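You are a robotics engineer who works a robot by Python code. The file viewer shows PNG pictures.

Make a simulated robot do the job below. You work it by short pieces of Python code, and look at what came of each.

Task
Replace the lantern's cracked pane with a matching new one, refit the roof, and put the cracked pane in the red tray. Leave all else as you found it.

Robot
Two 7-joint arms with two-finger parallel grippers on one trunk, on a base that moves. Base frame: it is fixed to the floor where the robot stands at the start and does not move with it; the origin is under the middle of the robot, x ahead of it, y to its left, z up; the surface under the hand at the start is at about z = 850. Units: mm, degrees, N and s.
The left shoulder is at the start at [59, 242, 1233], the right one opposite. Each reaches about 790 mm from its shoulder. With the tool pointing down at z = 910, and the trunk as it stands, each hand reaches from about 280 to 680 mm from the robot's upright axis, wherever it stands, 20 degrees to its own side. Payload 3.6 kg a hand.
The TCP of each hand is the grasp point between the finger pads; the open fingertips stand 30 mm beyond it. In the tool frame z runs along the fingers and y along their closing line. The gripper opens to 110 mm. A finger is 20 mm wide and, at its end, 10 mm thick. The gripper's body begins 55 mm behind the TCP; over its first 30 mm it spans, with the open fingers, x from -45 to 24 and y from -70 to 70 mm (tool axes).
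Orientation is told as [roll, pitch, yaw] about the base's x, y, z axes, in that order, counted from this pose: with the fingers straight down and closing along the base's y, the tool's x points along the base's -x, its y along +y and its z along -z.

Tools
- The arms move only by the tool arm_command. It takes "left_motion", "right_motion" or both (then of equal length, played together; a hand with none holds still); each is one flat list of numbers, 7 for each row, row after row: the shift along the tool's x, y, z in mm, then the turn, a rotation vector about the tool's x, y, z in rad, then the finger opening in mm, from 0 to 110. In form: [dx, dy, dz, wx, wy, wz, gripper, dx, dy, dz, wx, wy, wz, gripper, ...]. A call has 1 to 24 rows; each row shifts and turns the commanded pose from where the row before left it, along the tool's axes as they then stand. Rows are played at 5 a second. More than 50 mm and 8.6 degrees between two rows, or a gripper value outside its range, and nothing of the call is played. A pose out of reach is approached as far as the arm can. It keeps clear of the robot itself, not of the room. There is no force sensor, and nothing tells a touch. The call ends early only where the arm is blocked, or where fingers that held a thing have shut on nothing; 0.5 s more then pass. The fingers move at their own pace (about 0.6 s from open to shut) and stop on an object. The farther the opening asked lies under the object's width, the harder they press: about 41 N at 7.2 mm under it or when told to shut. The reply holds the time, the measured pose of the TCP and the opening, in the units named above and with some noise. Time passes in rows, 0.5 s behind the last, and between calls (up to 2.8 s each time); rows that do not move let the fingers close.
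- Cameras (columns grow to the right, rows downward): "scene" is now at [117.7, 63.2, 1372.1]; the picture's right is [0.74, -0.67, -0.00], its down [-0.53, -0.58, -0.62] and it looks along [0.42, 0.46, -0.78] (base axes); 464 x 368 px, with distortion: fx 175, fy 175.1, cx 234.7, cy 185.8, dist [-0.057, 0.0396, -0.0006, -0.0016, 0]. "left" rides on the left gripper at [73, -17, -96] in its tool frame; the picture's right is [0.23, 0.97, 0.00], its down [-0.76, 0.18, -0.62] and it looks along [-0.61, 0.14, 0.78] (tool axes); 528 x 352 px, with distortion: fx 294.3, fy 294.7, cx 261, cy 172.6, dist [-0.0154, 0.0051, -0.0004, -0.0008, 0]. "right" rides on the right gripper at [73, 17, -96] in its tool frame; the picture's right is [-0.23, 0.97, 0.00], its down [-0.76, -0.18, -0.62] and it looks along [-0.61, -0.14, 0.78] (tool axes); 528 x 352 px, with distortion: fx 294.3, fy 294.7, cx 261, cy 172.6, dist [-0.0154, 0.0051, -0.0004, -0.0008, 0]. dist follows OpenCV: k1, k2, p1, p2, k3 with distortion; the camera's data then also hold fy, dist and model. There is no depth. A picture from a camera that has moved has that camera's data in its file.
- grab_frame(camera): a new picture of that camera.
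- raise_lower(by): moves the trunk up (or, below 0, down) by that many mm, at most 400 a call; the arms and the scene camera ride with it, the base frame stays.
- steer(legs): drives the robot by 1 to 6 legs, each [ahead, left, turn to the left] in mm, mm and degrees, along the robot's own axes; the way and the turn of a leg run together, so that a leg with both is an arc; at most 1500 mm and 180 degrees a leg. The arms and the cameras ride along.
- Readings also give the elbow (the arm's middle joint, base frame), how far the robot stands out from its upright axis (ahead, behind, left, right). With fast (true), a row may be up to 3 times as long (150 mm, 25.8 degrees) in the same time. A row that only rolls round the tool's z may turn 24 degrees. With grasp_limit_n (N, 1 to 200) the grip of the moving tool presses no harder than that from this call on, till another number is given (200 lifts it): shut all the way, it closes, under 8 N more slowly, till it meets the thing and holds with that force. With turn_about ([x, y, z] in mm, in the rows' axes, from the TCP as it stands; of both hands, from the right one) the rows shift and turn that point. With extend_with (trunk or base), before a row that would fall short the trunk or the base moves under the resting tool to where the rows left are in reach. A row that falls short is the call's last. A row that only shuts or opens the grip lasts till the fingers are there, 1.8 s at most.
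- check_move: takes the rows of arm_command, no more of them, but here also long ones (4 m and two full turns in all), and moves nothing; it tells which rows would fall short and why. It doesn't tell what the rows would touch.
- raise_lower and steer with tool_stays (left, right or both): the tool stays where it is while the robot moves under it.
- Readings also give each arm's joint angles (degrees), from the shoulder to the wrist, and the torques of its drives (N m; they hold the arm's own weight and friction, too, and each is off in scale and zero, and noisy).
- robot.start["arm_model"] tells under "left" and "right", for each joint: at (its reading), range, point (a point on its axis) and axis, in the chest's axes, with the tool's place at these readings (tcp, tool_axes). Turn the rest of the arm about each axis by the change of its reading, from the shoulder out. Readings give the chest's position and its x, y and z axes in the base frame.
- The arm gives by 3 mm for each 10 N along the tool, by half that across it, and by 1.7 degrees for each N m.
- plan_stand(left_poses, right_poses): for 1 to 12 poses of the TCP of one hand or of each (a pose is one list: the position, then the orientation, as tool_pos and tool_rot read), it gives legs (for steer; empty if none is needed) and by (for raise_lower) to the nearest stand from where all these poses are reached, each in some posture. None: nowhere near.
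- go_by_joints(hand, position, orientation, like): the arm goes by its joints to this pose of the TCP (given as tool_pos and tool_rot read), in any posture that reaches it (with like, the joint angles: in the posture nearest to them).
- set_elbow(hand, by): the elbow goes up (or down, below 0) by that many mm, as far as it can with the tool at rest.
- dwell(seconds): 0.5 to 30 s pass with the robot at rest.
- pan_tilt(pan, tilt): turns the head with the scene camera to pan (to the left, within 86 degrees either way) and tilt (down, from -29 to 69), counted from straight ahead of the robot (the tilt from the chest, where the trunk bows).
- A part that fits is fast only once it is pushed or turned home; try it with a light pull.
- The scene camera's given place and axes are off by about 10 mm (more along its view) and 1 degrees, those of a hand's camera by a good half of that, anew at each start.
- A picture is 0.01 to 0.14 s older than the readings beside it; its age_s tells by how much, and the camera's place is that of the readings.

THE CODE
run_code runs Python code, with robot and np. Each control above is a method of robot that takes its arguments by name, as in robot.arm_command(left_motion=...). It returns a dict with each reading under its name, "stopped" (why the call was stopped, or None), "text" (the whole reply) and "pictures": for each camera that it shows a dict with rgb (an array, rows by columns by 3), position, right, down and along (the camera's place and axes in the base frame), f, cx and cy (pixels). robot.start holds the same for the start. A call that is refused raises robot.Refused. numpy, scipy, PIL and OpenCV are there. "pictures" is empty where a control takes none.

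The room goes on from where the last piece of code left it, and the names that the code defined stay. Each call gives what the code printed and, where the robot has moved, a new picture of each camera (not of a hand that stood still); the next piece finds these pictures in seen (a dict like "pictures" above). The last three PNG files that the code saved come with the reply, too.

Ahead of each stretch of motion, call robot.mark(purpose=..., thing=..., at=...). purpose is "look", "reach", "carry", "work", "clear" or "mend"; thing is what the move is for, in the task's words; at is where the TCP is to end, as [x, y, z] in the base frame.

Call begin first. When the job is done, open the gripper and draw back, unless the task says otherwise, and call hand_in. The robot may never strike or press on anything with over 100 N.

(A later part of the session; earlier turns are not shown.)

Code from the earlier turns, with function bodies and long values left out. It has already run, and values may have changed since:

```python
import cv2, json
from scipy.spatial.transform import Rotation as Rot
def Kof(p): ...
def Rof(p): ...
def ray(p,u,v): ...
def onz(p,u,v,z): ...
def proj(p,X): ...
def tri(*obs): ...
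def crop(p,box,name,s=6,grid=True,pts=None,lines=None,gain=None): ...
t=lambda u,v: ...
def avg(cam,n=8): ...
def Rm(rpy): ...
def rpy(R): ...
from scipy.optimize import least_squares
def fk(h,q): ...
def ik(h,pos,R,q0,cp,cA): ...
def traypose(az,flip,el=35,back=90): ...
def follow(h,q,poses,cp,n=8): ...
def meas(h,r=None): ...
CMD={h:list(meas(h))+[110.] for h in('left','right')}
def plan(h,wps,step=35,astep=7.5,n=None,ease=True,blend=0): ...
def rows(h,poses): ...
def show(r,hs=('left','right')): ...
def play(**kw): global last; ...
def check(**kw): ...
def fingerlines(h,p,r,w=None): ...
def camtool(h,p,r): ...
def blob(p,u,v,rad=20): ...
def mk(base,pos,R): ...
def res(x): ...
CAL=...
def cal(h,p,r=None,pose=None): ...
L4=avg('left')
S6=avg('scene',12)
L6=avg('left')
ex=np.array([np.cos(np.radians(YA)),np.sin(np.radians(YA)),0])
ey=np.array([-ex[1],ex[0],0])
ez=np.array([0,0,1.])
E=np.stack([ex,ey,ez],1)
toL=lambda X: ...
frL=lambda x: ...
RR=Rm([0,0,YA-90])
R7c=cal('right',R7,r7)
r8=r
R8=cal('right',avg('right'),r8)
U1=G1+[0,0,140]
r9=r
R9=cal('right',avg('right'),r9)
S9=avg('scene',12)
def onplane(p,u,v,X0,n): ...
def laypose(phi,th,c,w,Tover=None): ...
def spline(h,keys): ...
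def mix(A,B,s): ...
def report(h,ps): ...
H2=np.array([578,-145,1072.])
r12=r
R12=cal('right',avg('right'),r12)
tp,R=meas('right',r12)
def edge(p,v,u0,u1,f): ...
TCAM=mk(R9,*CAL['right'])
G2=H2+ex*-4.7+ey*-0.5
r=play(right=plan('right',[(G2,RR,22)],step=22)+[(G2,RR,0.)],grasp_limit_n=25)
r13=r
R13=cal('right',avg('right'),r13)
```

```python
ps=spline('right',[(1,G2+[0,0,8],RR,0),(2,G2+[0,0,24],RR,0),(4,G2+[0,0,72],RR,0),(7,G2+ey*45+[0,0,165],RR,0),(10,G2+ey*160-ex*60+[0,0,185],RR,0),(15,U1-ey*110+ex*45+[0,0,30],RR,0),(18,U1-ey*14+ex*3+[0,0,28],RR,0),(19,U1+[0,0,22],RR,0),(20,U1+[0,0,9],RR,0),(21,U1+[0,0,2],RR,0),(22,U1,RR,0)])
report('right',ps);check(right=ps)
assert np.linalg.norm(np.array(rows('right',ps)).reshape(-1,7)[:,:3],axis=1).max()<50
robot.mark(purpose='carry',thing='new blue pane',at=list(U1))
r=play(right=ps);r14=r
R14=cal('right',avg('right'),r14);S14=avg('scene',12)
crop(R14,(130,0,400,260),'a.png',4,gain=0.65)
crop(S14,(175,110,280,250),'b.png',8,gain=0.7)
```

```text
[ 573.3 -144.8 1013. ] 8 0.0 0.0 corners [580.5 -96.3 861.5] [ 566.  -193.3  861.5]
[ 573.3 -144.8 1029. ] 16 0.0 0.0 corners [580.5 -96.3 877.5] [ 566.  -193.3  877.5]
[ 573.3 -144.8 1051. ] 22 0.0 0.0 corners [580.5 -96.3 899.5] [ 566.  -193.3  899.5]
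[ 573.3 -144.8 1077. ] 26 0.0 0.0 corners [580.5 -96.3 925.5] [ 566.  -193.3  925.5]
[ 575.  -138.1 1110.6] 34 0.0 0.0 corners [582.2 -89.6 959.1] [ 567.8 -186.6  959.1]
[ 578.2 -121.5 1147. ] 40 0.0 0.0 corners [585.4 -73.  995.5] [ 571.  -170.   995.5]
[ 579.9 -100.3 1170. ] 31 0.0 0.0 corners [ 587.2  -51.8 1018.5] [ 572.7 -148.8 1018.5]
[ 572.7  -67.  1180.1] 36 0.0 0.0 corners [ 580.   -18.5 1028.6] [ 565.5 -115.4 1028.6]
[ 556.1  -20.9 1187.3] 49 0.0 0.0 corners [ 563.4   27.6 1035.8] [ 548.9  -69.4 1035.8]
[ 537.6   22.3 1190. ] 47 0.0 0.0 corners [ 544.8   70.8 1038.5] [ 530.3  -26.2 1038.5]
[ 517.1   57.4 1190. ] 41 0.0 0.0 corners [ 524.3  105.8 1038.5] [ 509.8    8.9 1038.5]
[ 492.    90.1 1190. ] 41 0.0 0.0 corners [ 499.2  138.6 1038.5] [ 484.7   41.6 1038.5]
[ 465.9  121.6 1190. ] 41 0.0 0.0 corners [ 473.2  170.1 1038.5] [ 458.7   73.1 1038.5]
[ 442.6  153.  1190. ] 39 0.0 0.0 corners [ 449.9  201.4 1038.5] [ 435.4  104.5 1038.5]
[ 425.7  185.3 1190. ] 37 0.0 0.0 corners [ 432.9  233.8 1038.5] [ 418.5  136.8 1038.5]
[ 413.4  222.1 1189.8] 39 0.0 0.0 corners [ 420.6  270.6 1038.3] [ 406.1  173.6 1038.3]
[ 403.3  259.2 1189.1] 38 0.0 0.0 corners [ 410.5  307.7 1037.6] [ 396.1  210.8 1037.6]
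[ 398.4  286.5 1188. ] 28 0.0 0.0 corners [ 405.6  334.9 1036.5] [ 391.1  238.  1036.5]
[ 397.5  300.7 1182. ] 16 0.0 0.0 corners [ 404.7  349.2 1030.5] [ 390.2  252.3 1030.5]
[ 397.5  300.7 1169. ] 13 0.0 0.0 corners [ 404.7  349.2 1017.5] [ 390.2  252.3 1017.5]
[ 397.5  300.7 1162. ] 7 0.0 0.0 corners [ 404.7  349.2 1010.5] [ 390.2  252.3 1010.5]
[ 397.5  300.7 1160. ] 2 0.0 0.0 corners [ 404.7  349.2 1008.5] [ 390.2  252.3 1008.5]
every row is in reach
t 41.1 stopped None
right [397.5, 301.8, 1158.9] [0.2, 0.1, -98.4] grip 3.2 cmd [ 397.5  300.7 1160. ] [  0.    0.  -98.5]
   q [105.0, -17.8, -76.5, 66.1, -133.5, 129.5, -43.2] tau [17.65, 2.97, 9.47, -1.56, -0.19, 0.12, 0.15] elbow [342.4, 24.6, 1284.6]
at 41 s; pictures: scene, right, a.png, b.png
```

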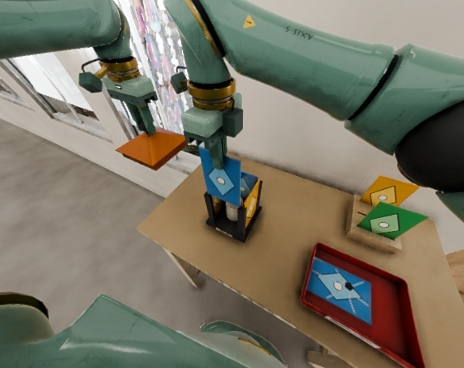

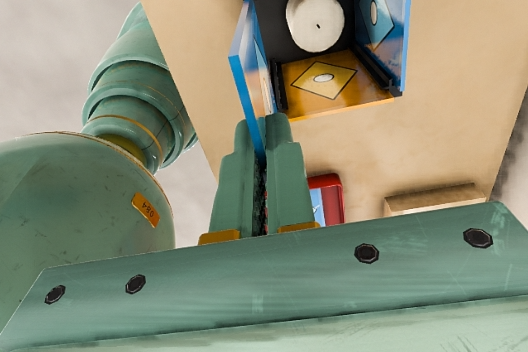

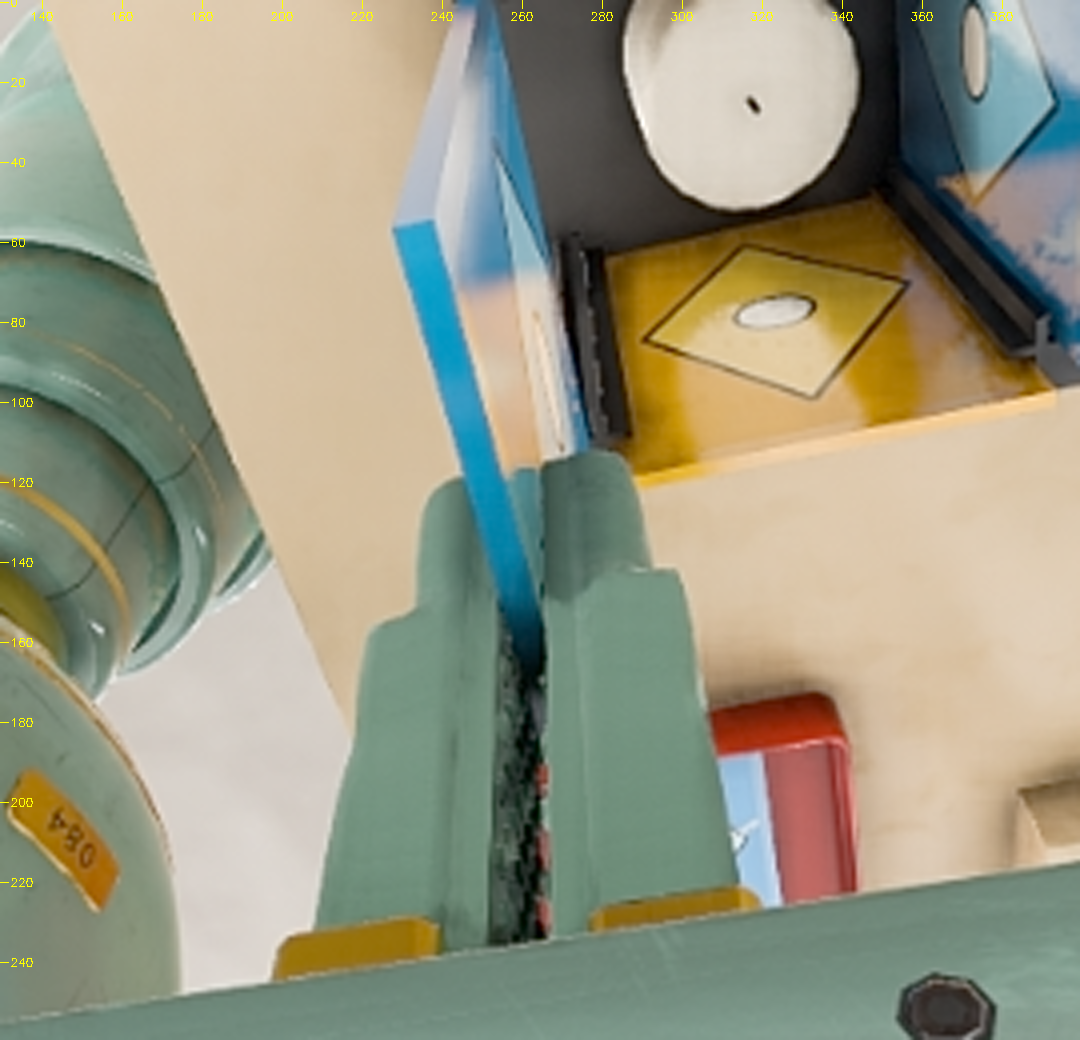

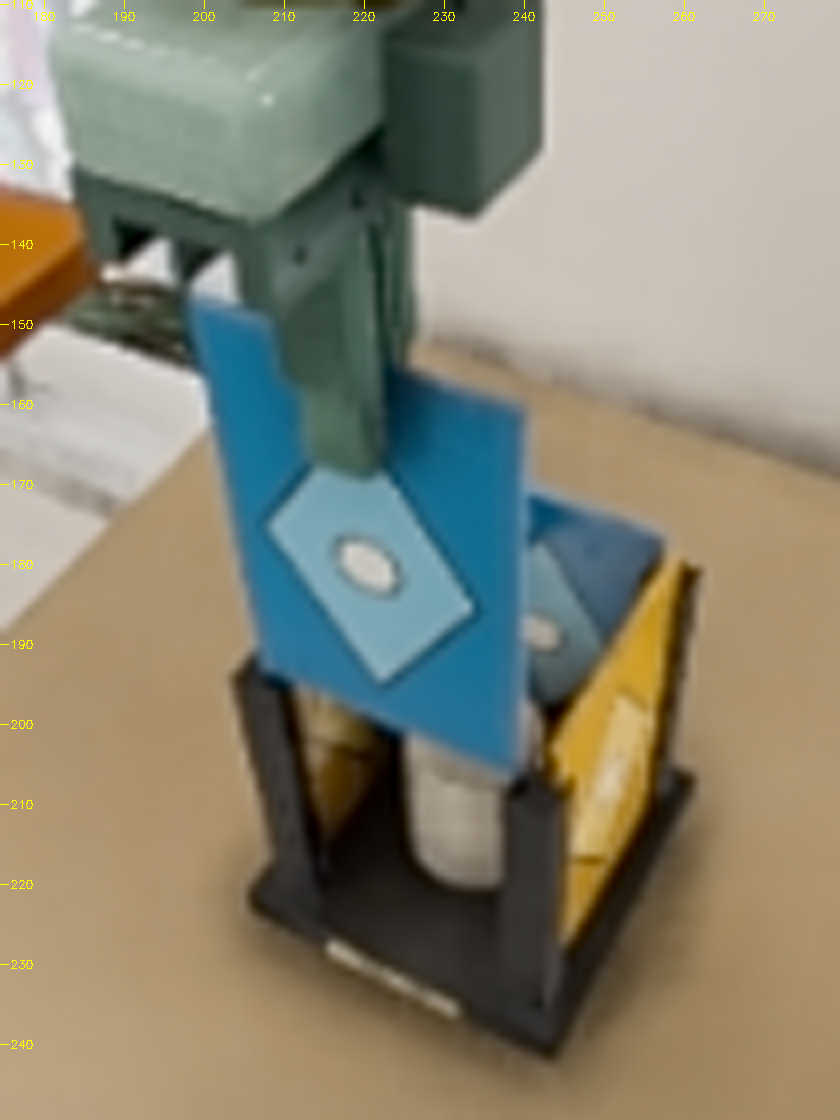

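```python
np.set_printoptions(precision=2,suppress=True)
gray=lambda p:cv2.cvtColor(np.clip(p['rgb'],0,255).astype(np.float32),cv2.COLOR_RGB2GRAY)
def track(A,B,u,v,h=7,init=(0,0)):
    a,b=gray(A),gray(B);T=a[v-h:v+h+1,u-h:u+h+1].copy()
    W=np.array([[1,0,u-h+init[0]],[0,1,v-h+init[1]]],np.float32)
    cc,W=cv2.findTransformECC(T,b,W,cv2.MOTION_TRANSLATION,(3,100,1e-5),None,1)
    return W[:,2]+h,cc
F=[((318,23),'z',960),((317,60),'y',-52.5),((293,82),'y',-52.5),((333,95),'y',-52.5),((355,68),'y',-52.5),((323,75),'y',-52.5),((392,97),'z',1018),((401,89),'z',1018),((389,86),'z',1002),((392,24),'x',53),((340,184),'z',886),((385,197),'z',882)]
Xs=[];uv=[]
for (u,v),ax,val in F:
    i='xyz'.index(ax);x0=np.zeros(3);x0[i]=val
    X=onplane(R9,u,v,frL(x0),E[:,i]);w,cc=track(R9,R14,u,v,init=(-.5,1.5));print((u,v),w-[u,v],round(cc,3))
    if cc>0.95: Xs.append(X);uv.append(w)
tp,R=meas('right',r14)
def pose_(x): return tp+x[:3],Rot.from_rotvec(np.radians(x[3:])).as_matrix()@R
s=least_squares(lambda x:np.r_[((proj(cal('right',R14,pose=pose_(x)),Xs)-uv)/0.15).ravel(),x[:3]/1.5,x[3:]/0.15],np.zeros(6));print(s.x,np.abs(s.fun).max())
tp14,R14m=pose_(s.x)
# pane in the grip: top edge lines and corner
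def inhand(p):
    zs=[]
    for v in range(62,112,6):
        uc=int(228+(v-54)*0.27)
        f=lambda c:c[:,0]
        a=edge(p,v,uc-4,uc+5,f);zs.append(onplane(TCAM,a,v,[0,-2.3,0],np.array([0,1.,0]))[2])
    s_=p['rgb'][45:64,232:235,0].mean(1);d=-np.diff(s_);i=d.argmax();vv=45.5+(d[i-1:i+2]*np.arange(i-1,i+2)).sum()/d[i-1:i+2].sum()
    return np.array(zs),vv,onz(TCAM,233,vv,np.mean(zs))
for nm,p in(('R8',R8),('R9',R9),('R13',R13),('R14',R14)): print(nm,inhand(p))
for v in (10,30,50):
    uc=int(252+v*25/112);print([onz(TCAM,edge(p,v,uc-2,uc+5,lambda c:c[:,2]),v,z) for p,z in((R9,151.5),(R14,149.5))])
a,Ra=meas('right',r9);print('old bottom',toL(a+Ra@[0,0,151.5]),'new bottom',toL(tp14+R14m@[0,0,149.5]),'tcp',toL(a),toL(tp14),toL(meas('right',r8)[0]))
R14f=cal('right',R14,pose=(tp14,R14m))
crop(R14,(262,85,302,125),'a.png',20,gain=.55);crop(R14,(370,70,410,110),'b.png',20,gain=.55)
for u,v in((237,205),(207,191),(238,163),(200,149),(243,238)): print('scene',(u,v),track(S9,S14,u,v,4)[0]-[u,v])
```

```text
(318, 23) [-0.71  2.06] 0.975
(317, 60) [-0.45  1.57] 0.984
(293, 82) [-0.59  1.99] 0.982
(333, 95) [-0.51  2.28] 0.978
(355, 68) [-0.46  1.91] 0.968
(323, 75) [-0.44  2.04] 0.971
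(392, 97) [-0.09  2.17] 0.991
(401, 89) [-0.01  2.11] 0.987
(389, 86) [-0.13  2.01] 0.978
(392, 24) [-0.41  2.05] 0.987
(340, 184) [-0.09  1.61] 0.986
(385, 197) [0.61 1.17] 0.973
[ 0.19  0.48 -0.01 -0.06  0.01 -0.11] 1.6354665411396734
R8 (array([4.69, 5.1 , 4.49, 4.61, 4.89, 4.41, 4.45, 4.69, 4.93]), np.float64(57.47727272727273), array([46.  , -0.98,  4.7 ]))
R9 (array([4.71, 4.97, 4.43, 4.5 , 4.75, 4.22, 4.37, 4.65, 4.67]), np.float64(51.841015484335614), array([47.8 , -0.44,  4.59]))
R13 (array([2.86, 3.05, 2.46, 2.82, 2.81, 3.03, 2.33, 2.67, 2.89]), np.float64(55.44945454545454), array([47.16, -0.48,  2.77]))
R14 (array([1.84, 2.  , 2.31, 2.41, 2.53, 2.16, 2.01, 2.24, 2.54]), np.float64(55.40684544812985), array([47.32, -0.39,  2.23]))
[array([ 35.11,   1.46, 151.5 ]), array([ 35.5 ,   1.23, 149.5 ])]
[array([ 20.79,   1.44, 151.5 ]), array([ 21.24,   1.46, 149.5 ])]
[array([  5.33,   1.39, 151.5 ]), array([  5.91,   1.42, 149.5 ])]
old bottom [ -54.98    0.24 1010.  ] new bottom [ -53.88    1.36 1009.39] tcp [ -55.24    0.24 1161.5 ] [ -54.4     1.25 1158.89] [ -54.51    0.04 1020.9 ]
scene (237, 205) [-0.18 -0.36]
scene (207, 191) [ 0.03 -0.34]
scene (238, 163) [-0.32 -0.18]
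scene (200, 149) [-0.23  0.04]
scene (243, 238) [ 0.07 -0.05]
at 41 s; pictures: a.png, b.png
```

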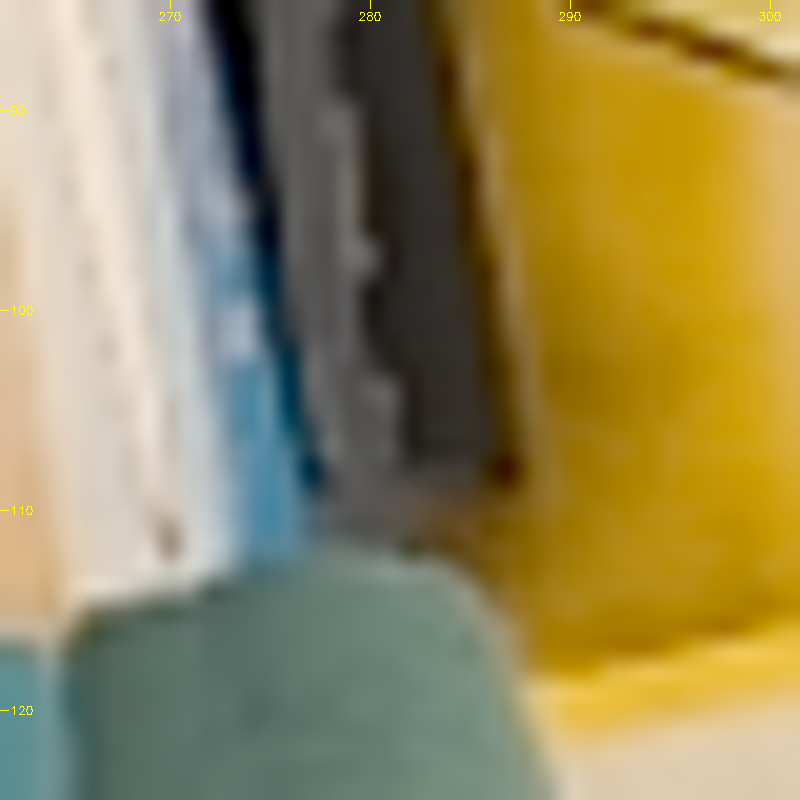

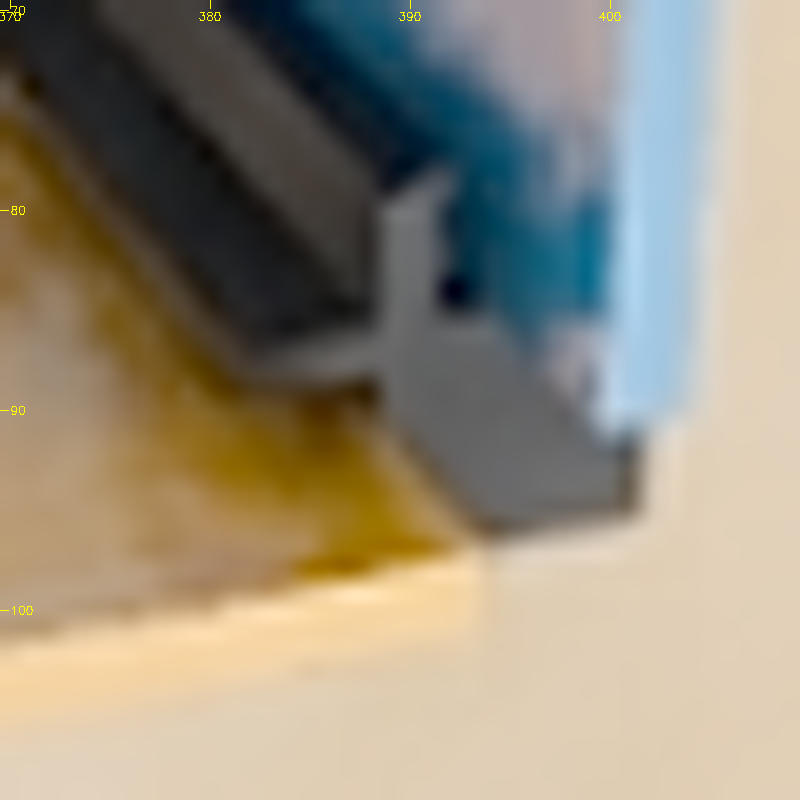

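```python
crop(R8,(212,22,262,72),'a.png',16,gain=.55)
print('R8 groove',[toL(onz(R8,*q,1001.7)) for q in[(227,38.5),(246,34)]],'pane',[toL(onz(R8,*q,1017.3)) for q in[(227.7,52.8),(238.3,50.6)]])
print('R14 groove',[toL(onz(R14f,*q,1001.7)) for q in[(277.7,109.5),(391.5,85.5),(401.5,95.5)]],'pane tops',[toL(onz(R14f,*q,1017.8)) for q in[(402,91),(393.5,97)]])
print('R7',[toL(onz(R7c,*q,1001.7)) for q in[(283.5,159.5),(435.5,132),(447.5,143.5)]],[toL(onz(R7c,*q,1017.8)) for q in[(452.7,142.3),(440,150)]])
for a,b in(((283.5,159.5),(277.7,109.5)),((435.5,132),(391.5,85.5)),((447.5,143.5),(401.5,95.5)),((452.7,142.3),(402,91))):
    X,e=tri((R7c,*a),(R14f,*b));print(toL(X),e)
print(rpy(R14m))
```

```text
R8 groove [array([ -58.05,   49.14, 1001.7 ]), array([ -50.74,   49.07, 1001.7 ])] pane [array([ -56.64,   48.23, 1017.3 ]), array([ -53.01,   48.12, 1017.3 ])]
R14 groove [array([ -51.83,  -50.58, 1001.7 ]), array([  52.55,  -50.4 , 1001.7 ]), array([  61.97,  -62.3 , 1001.7 ])] pane tops [array([  55.75,  -49.47, 1017.8 ]), array([  48.88,  -53.47, 1017.8 ])]
R7 [array([ -51.02,  -50.24, 1001.7 ]), array([  53.2 ,  -50.36, 1001.7 ]), array([  62.73,  -61.92, 1001.7 ])] [array([  56.19,  -48.88, 1017.8 ]), array([  49.19,  -53.26, 1017.8 ])]
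[ -51.52  -51.43 1000.03] [0.4, 0.4]
[  52.3   -49.61 1002.97] [0.3, 0.3]
[  62.05  -61.72 1002.29] [0.4, 0.4]
[  56.22  -49.51 1017.3 ] [0.4, 0.4]
[  0.2    0.04 -98.51]
at 41 s; pictures: a.png
```

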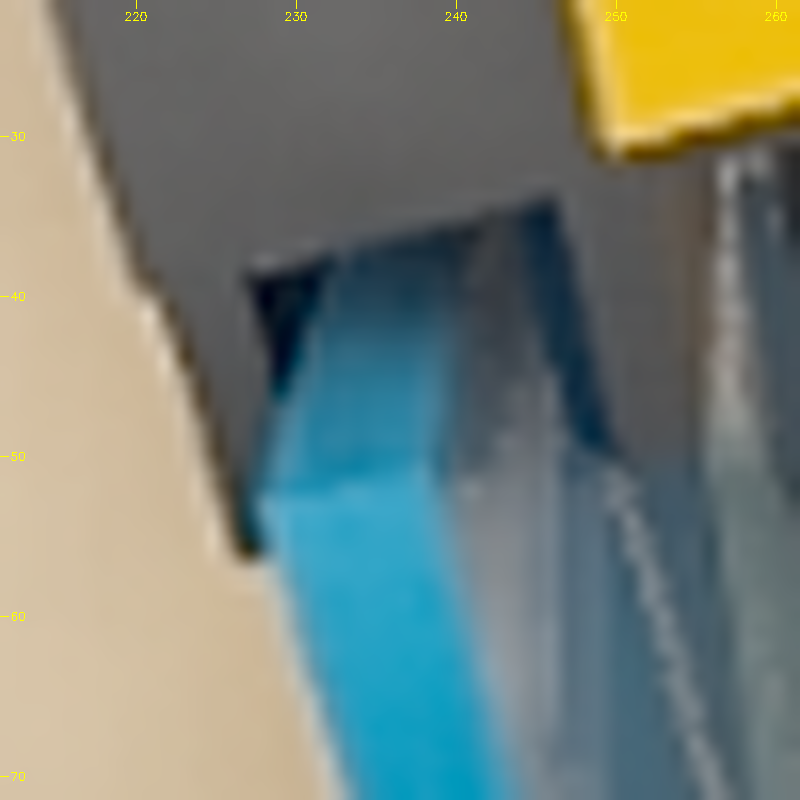

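```python
U2=U1-ey*1.4-ex*0.6-ez*5
robot.mark(purpose='carry',thing='new blue pane',at=list(U2))
r=play(right=[(U2+ez*2,RR,0),(U2,RR,0)]);r15=r
R15=cal('right',avg('right'),r15);S15=avg('scene',12)
def relpose(p,r):
    uv=[];XX=[]
    for ((u,v),_,_),X in zip(F,Xs):
        try: w,cc=track(R9,p,u,v,init=proj(p,X)[0]-[u,v])
        except Exception: continue
        if cc>0.93: uv.append(w);XX.append(X)
    tp,R=meas('right',r);P_=lambda x:(tp+x[:3],Rot.from_rotvec(np.radians(x[3:])).as_matrix()@R)
    s=least_squares(lambda x:np.r_[((proj(cal('right',p,pose=P_(x)),XX)-uv)/0.15).ravel(),x[:3]/1.5,x[3:]/0.15],np.zeros(6))
    a,Ra=P_(s.x);print(len(XX),s.x,np.abs(s.fun).max(),'tcp',toL(a),'bottom',toL(a+Ra@[-0.6,-0.5,149.5]),rpy(Ra))
relpose(R14,r14);relpose(R15,r15)
crop(R15,(262,85,302,125),'a.png',20,gain=.55);crop(S15,(195,170,265,250),'b.png',12,gain=0.6)
```

```text
t 41.8 stopped None
right [395.2, 300.2, 1156.3] [0.2, 0.2, -98.4] grip 3.2 cmd [ 396.65  299.45 1155.  ] [  0.    0.  -98.5]
   q [104.4, -17.2, -76.6, 67.7, -133.7, 129.3, -42.3] tau [17.9, 2.82, 9.34, -1.69, -0.2, 0.12, 0.14] elbow [342.3, 21.5, 1278.8]
12 [ 0.19  0.48 -0.01 -0.06  0.01 -0.11] 1.6272054143795838 tcp [ -54.4     1.25 1158.89] bottom [ -54.38    0.76 1009.39] [  0.2    0.04 -98.51]
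11 [-0.07 -0.31 -1.07 -0.16 -0.09  0.04] 1.8082792620009513 tcp [ -56.58   -1.49 1155.23] bottom [ -56.26   -1.93 1005.73] [  0.31   0.06 -98.36]
at 42 s; pictures: scene, right, a.png, b.png
```

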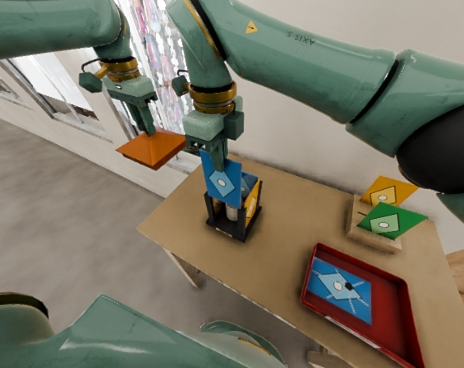

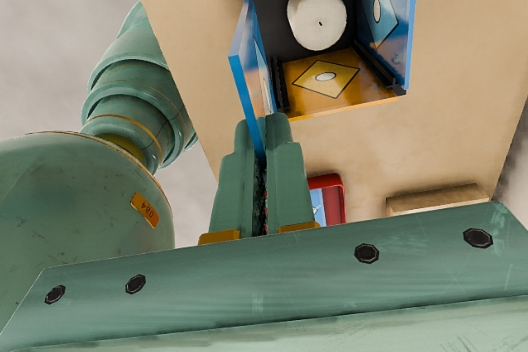

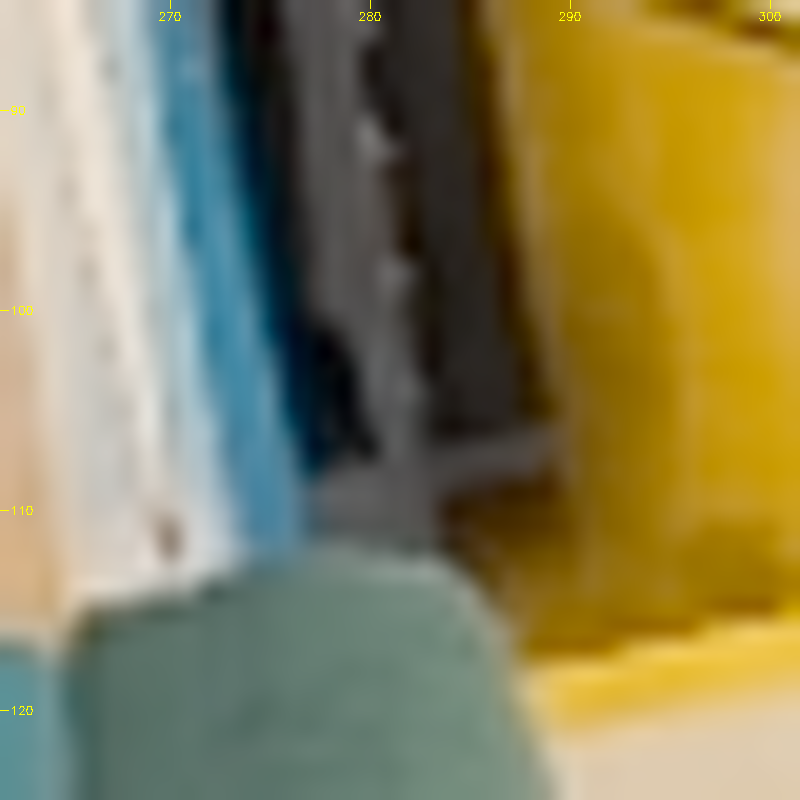

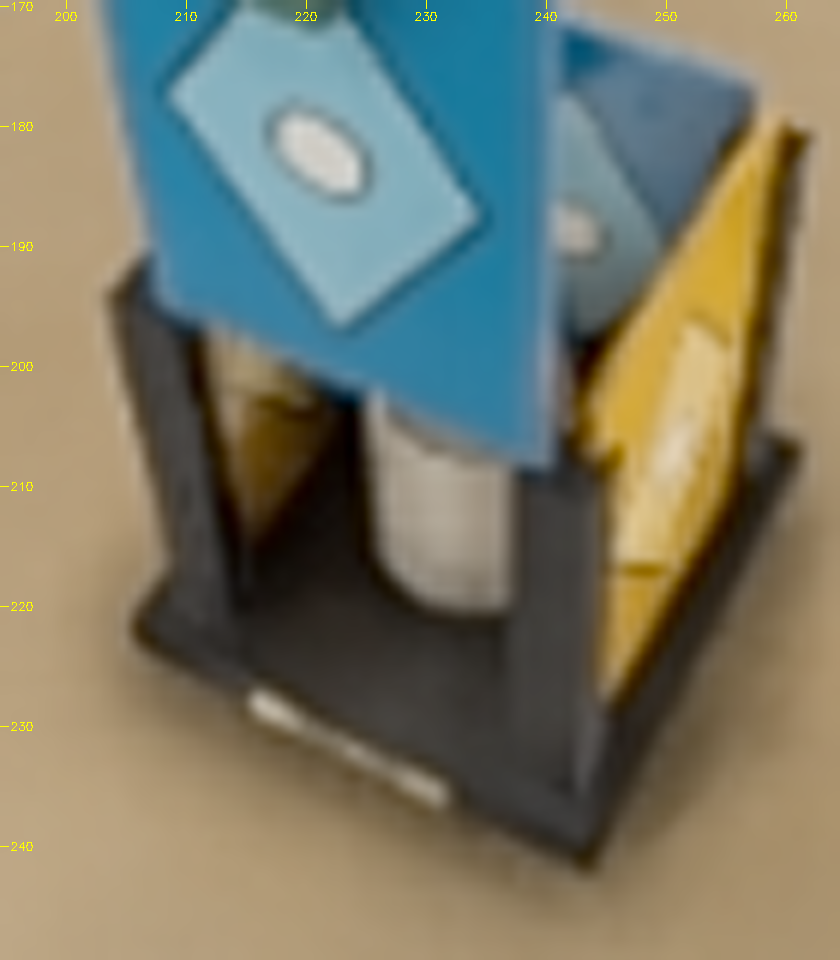

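```python
U3=U2+ey*1.0+ex*1.0-ez*2
r=play(right=[(U3,RR,0)]);r16=r
R16=cal('right',avg('right'),r16);S16=avg('scene',12)
relpose(R16,r16)
crop(R16,(262,85,302,125),'a.png',20,gain=.55);crop(S16,(195,170,265,250),'b.png',12,gain=0.6)
```

```text
t 42.3 stopped None
right [398.7, 300.7, 1153.8] [0.1, 0.1, -98.5] grip 3.2 cmd [ 397.79  300.29 1153.  ] [  0.    0.  -98.5]
   q [104.2, -17.4, -76.8, 67.0, -133.7, 129.0, -42.6] tau [17.51, 2.04, 9.46, -1.27, -0.25, 0.0, 0.15] elbow [344.9, 22.4, 1279.4]
11 [-1.02 -0.56 -0.49 -0.01  0.02  0.06] 2.388924733801711 tcp [ -54.09   -0.86 1153.31] bottom [ -54.37   -1.24 1003.81] [  0.08   0.09 -98.44]
at 42 s; pictures: scene, a.png, b.png
```

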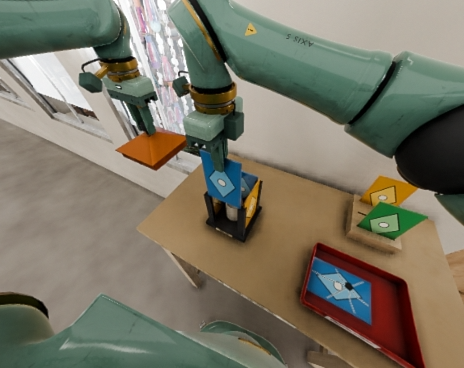

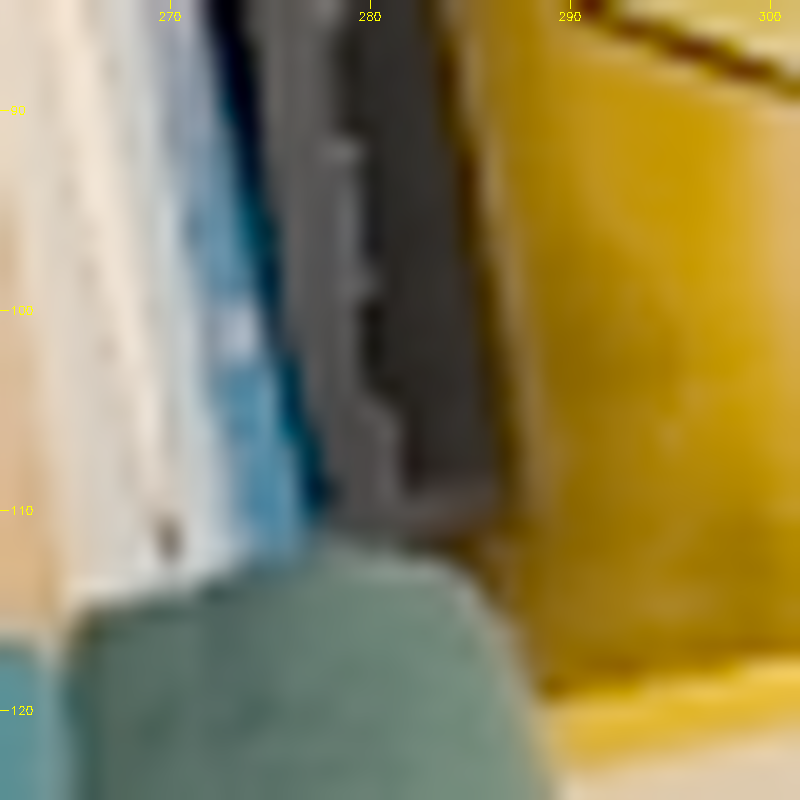

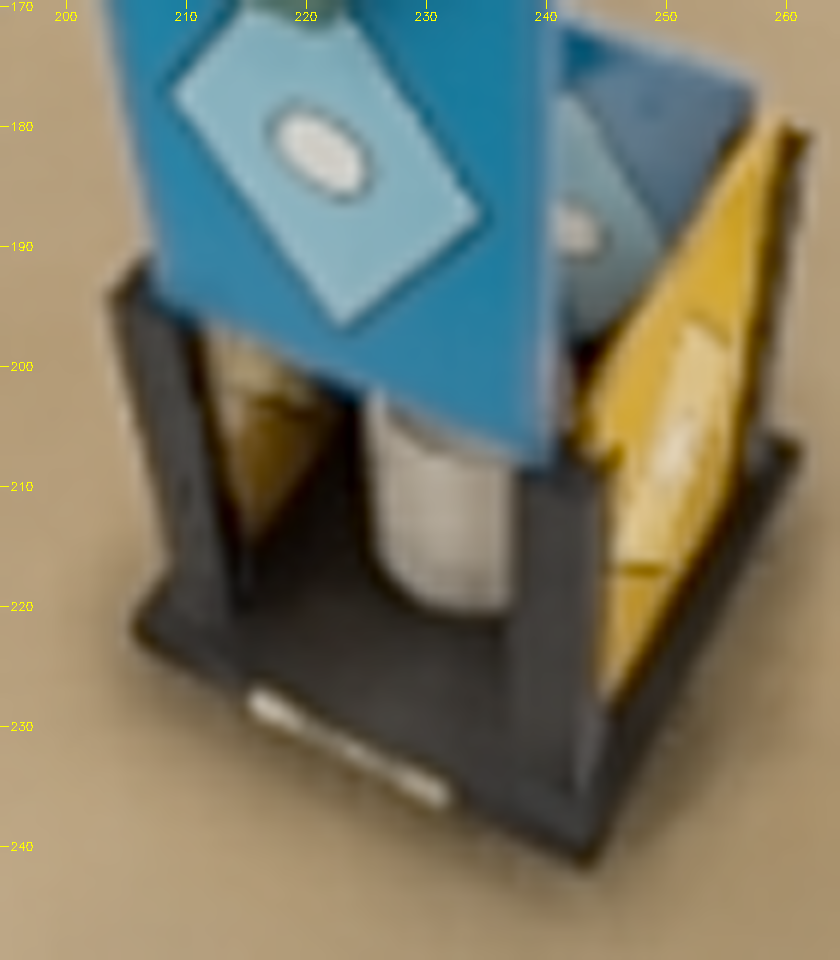

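```python
U4=U3+ey*0.2-ex*0.3
robot.mark(purpose='work',thing='new blue pane',at=list(U4-ez*9))
r=play(right=[(U4-ez*k,RR,0) for k in(2,4,6.5,9)]);r17=r
R17=cal('right',avg('right'),r17);S17=avg('scene',12)
relpose(R17,r17);print(inhand(R17))
crop(R17,(130,0,410,200),'a.png',4,gain=.55);crop(S17,(195,170,265,250),'b.png',12,gain=0.6)
```

```text
t 43.6 stopped None
right [397.8, 302.4, 1144.5] [0.2, 0.0, -98.4] grip 3.2 cmd [ 397.52  300.53 1144.  ] [  0.    0.  -98.5]
   q [103.2, -17.5, -77.3, 67.3, -133.9, 128.2, -42.0] tau [17.53, 2.61, 9.49, -1.49, -0.32, -0.02, 0.16] elbow [344.1, 23.2, 1270.4]
12 [ 0.22 -0.94  0.03 -0.12 -0.01 -0.11] 1.7849111398724442 tcp [ -53.94    0.49 1144.53] bottom [-53.84  -0.41 995.03] [  0.23  -0.11 -98.51]
(array([1.89, 2.04, 2.37, 2.41, 2.53, 2.15, 2.02, 2.38, 2.55]), np.float64(55.39719945355191), array([47.32, -0.4 ,  2.26]))
at 44 s; pictures: scene, right, a.png, b.png
```

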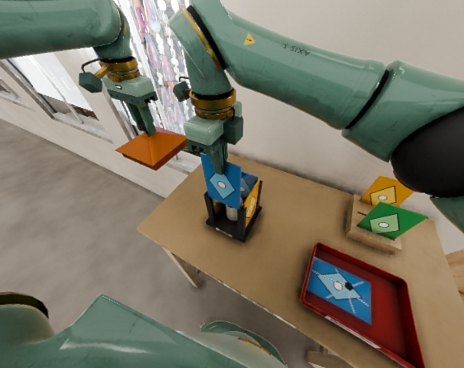

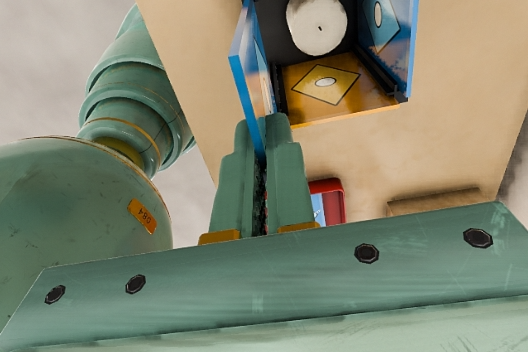

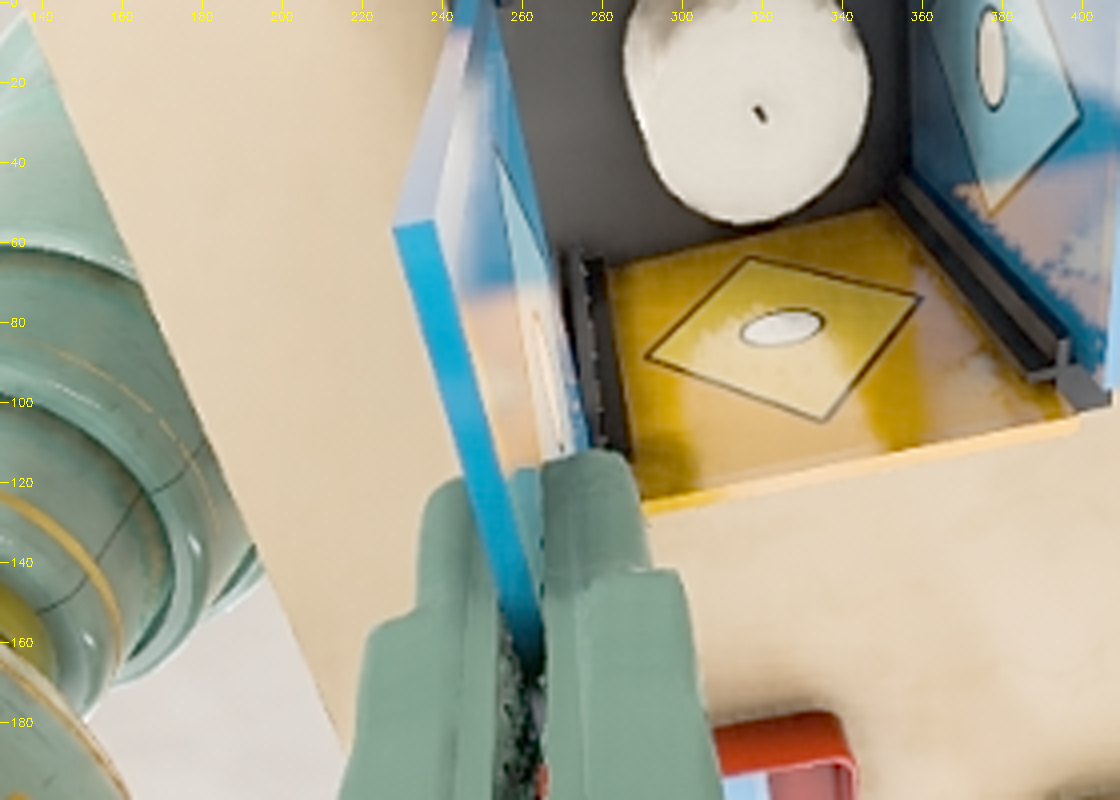

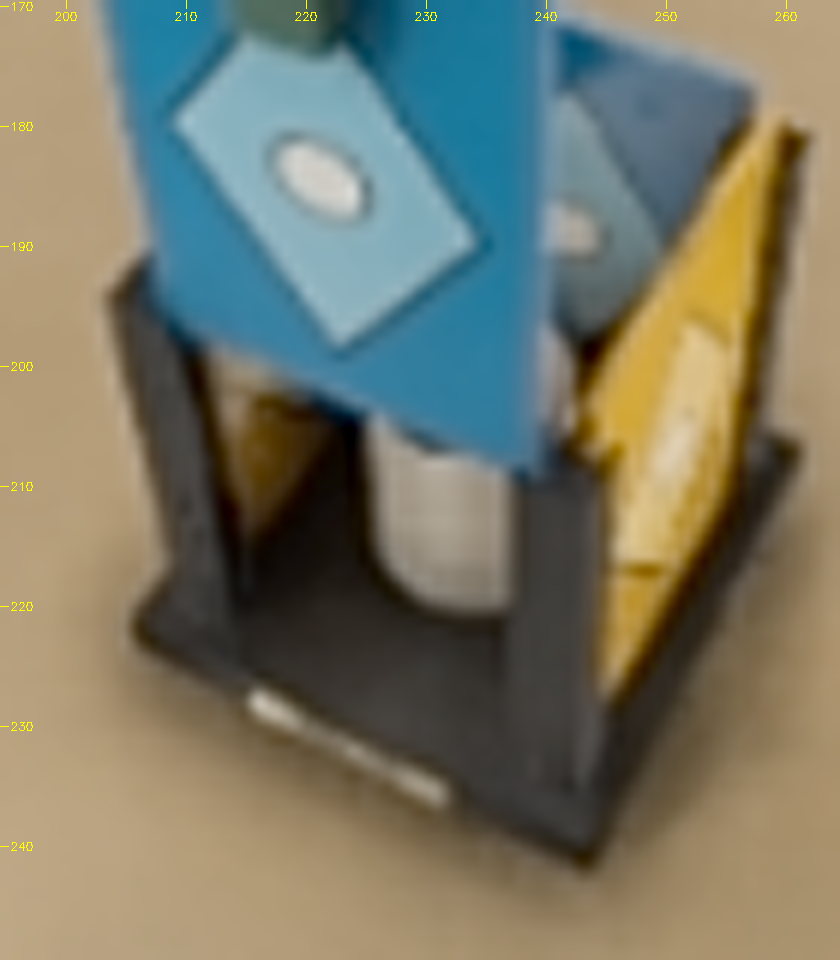

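```python
G3=np.array([397.3,300.6,1017.0])
robot.mark(purpose='work',thing='new blue pane',at=list(G3))
r=play(right=plan('right',[(G3+ez*3,RR,0)],step=12)+[(G3,RR,0)]);r18=r
R18=cal('right',avg('right'),r18);S18=avg('scene',12)
print(inhand(R18))
crop(R18,(130,0,400,260),'a.png',4,gain=0.65);crop(S18,(185,150,280,250),'b.png',10,gain=0.6)
crop(R18,(212,22,262,72),'c.png',16,gain=.55)
```

```text
t 46.4 stopped None
right [396.7, 300.7, 1019.2] [0.2, 0.2, -98.5] grip 3.2 cmd [ 397.3  300.6 1017. ] [  0.    0.  -98.5]
   q [88.0, -15.6, -84.9, 71.7, -138.5, 115.7, -33.8] tau [17.82, -0.62, 9.39, -0.56, -0.02, 0.31, 0.08] elbow [352.4, 12.0, 1193.6]
(array([2.59, 2.07, 2.37, 2.47, 1.84, 2.11, 2.11, 2.37, 2.6 ]), np.float64(52.94144144144144), array([48.07, -0.18,  2.28]))
at 46 s; pictures: scene, right, a.png, b.png, c.png
```

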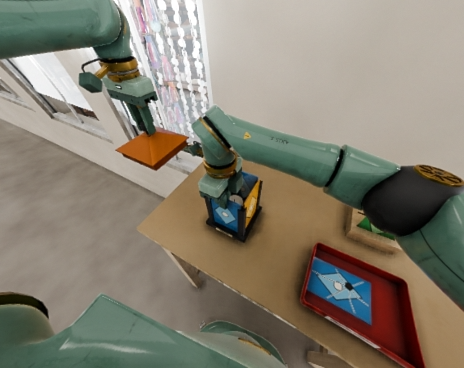

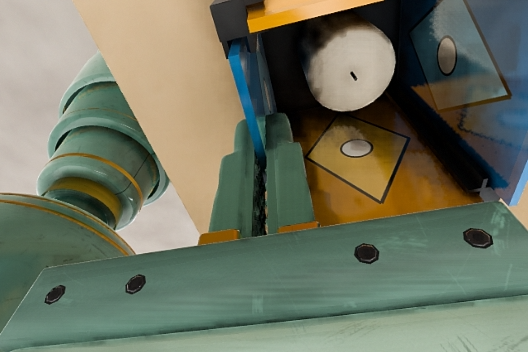

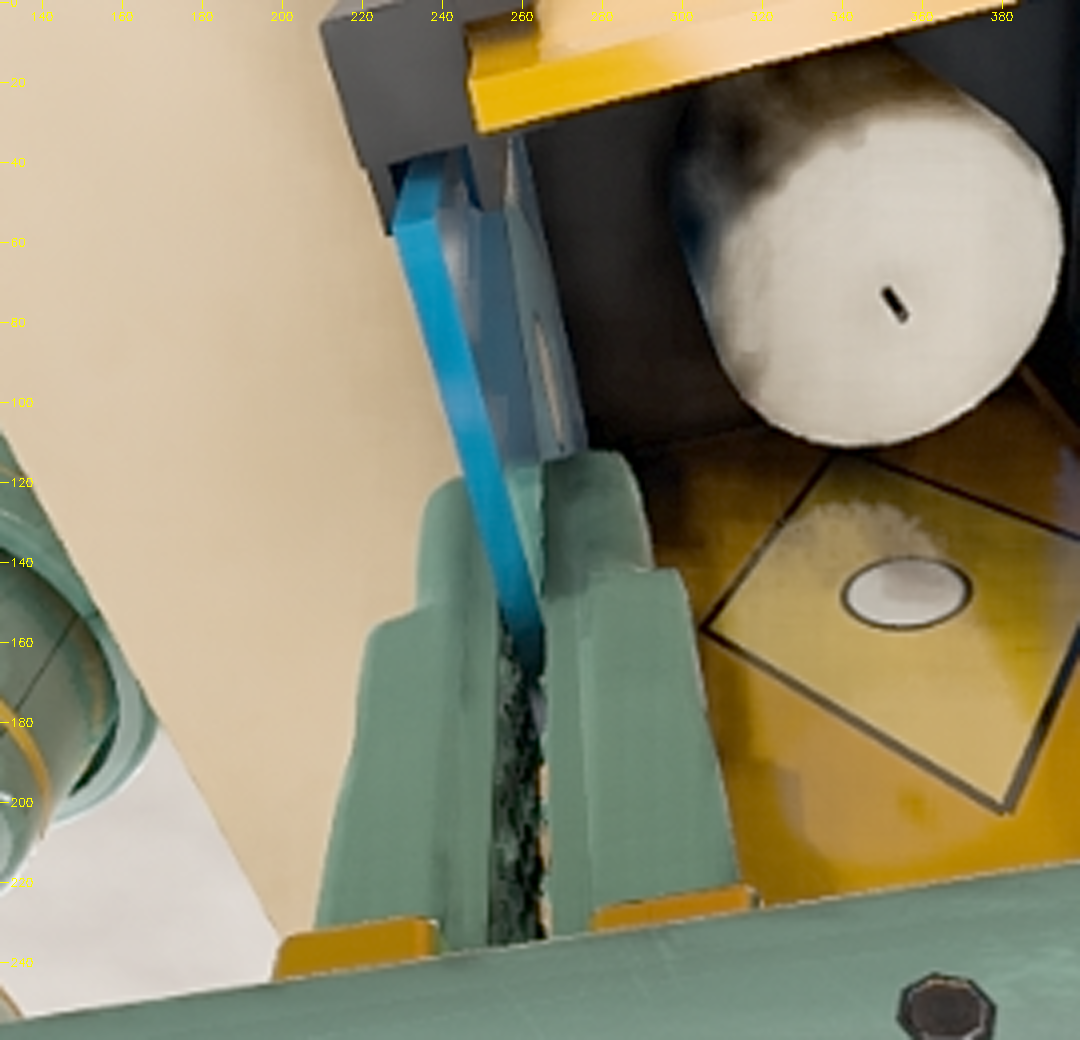

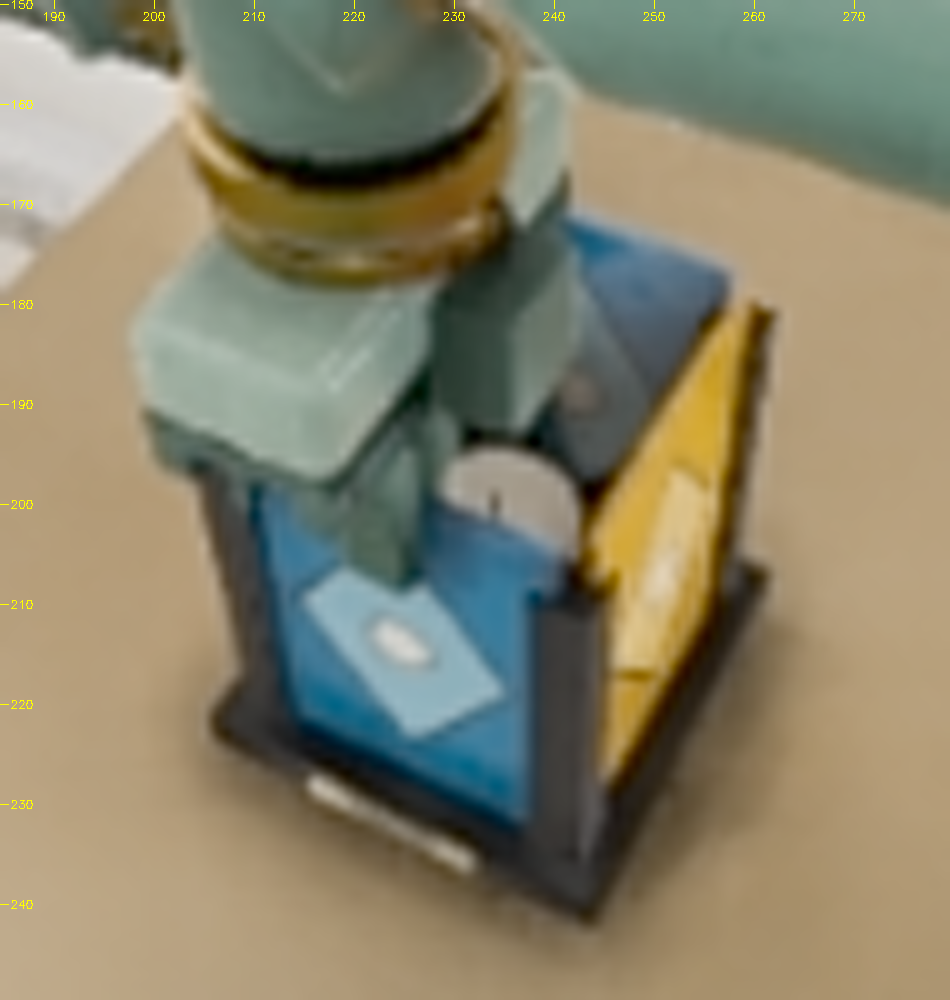

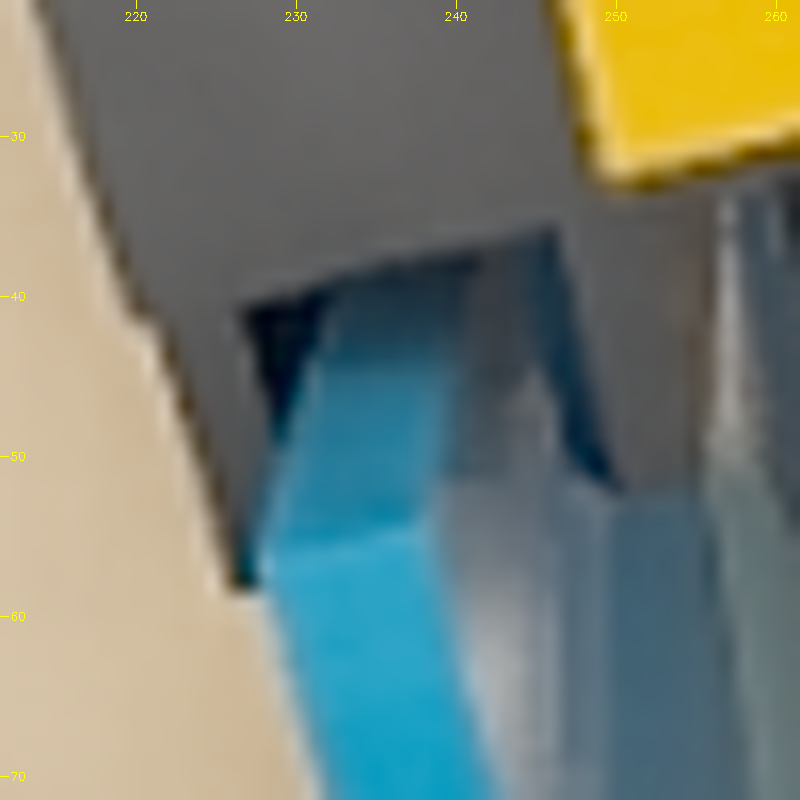

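```python
AW=np.array([375,50,1110.])
ps=[(G3,RR,26.)]
CM=list(CMD['right']);CMD['right']=[G3,RR,26.]
ps+=plan('right',[(G3+ez*75,RR,30),(AW,RR,60)],step=32,blend=0.8)
CMD['right']=CM
for p,_,g in ps[:6]:print(p,g)
robot.mark(purpose='clear',thing='new blue pane',at=list(AW))
r=play(right=ps);r19=r
S19=avg('scene',12);L19=avg('left')
crop(S19,(185,150,280,250),'a.png',10,gain=0.7)
for u,v in((224,213),(240,205),(208,192),(243,238),(258,180),(228,168)): print('scene',(u,v),track(S6,S19,u,v,4)[0]-[u,v])
for u,v in((229,87),(293,99),(132,167)): print('roof in hand',(u,v),track(L4,L19,u,v,7)[0]-[u,v],track(L6,L19,u,v,7)[0]-[u,v])
for u,v in((43,46),(15,92),(95,57)): print('lantern in left cam',(u,v),track(L6,L19,u,v,7)[0]-[u,v])
show(r,['left'])
```

```text
[ 397.3  300.6 1017. ] 26.0
[ 397.3   300.6  1031.87] 26.793292907934905
[ 397.3   300.6  1061.62] 28.379878723804715
[ 396.7   293.81 1085.03] 29.96646453967453
[ 394.73  271.67 1094.08] 33.463423505380305
[ 392.1   242.11 1096.2 ] 37.001633704662936
t 49.7 stopped None
right [375.7, 48.9, 1110.6] [0.2, 0.2, -98.3] grip 58.2 cmd [ 375.   50. 1110.] [  0.    0.  -98.5]
   q [95.1, 30.6, -75.6, 119.4, -129.8, 128.0, -38.5] tau [17.14, 0.12, 9.11, -2.21, -0.11, 0.2, 0.11] elbow [339.3, -230.4, 1236.6]
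scene (224, 213) [0.18 0.17]
scene (240, 205) [0.32 0.04]
scene (208, 192) [ 0.12 -0.05]
scene (243, 238) [ 0.21 -0.29]
scene (258, 180) [0.01 0.15]
scene (228, 168) [0.03 0.08]
roof in hand (229, 87) [-0.27  0.13] [-0.    0.01]
roof in hand (293, 99) [-0.04 -0.07] [ 0.03 -0.1 ]
roof in hand (132, 167) [-0.5  -0.35] [-0.01  0.  ]
lantern in left cam (43, 46) [ 0.25 -0.37]
lantern in left cam (15, 92) [ 0.26 -0.38]
lantern in left cam (95, 57) [ 0.28 -0.18]
t 49.7 stopped None
left [470.8, 550.0, 1155.7] [0.3, 0.4, -8.6] grip 26.9 cmd [ 470.  550. 1155.] [ 0.   0.  -8.5]
   q [-50.2, 116.3, 65.2, 93.2, 143.9, -117.4, 58.1] tau [9.03, 4.85, 5.01, -1.82, 0.14, -0.01, 0.0] elbow [202.9, 654.8, 1312.3]
at 50 s; pictures: scene, right, a.png
```

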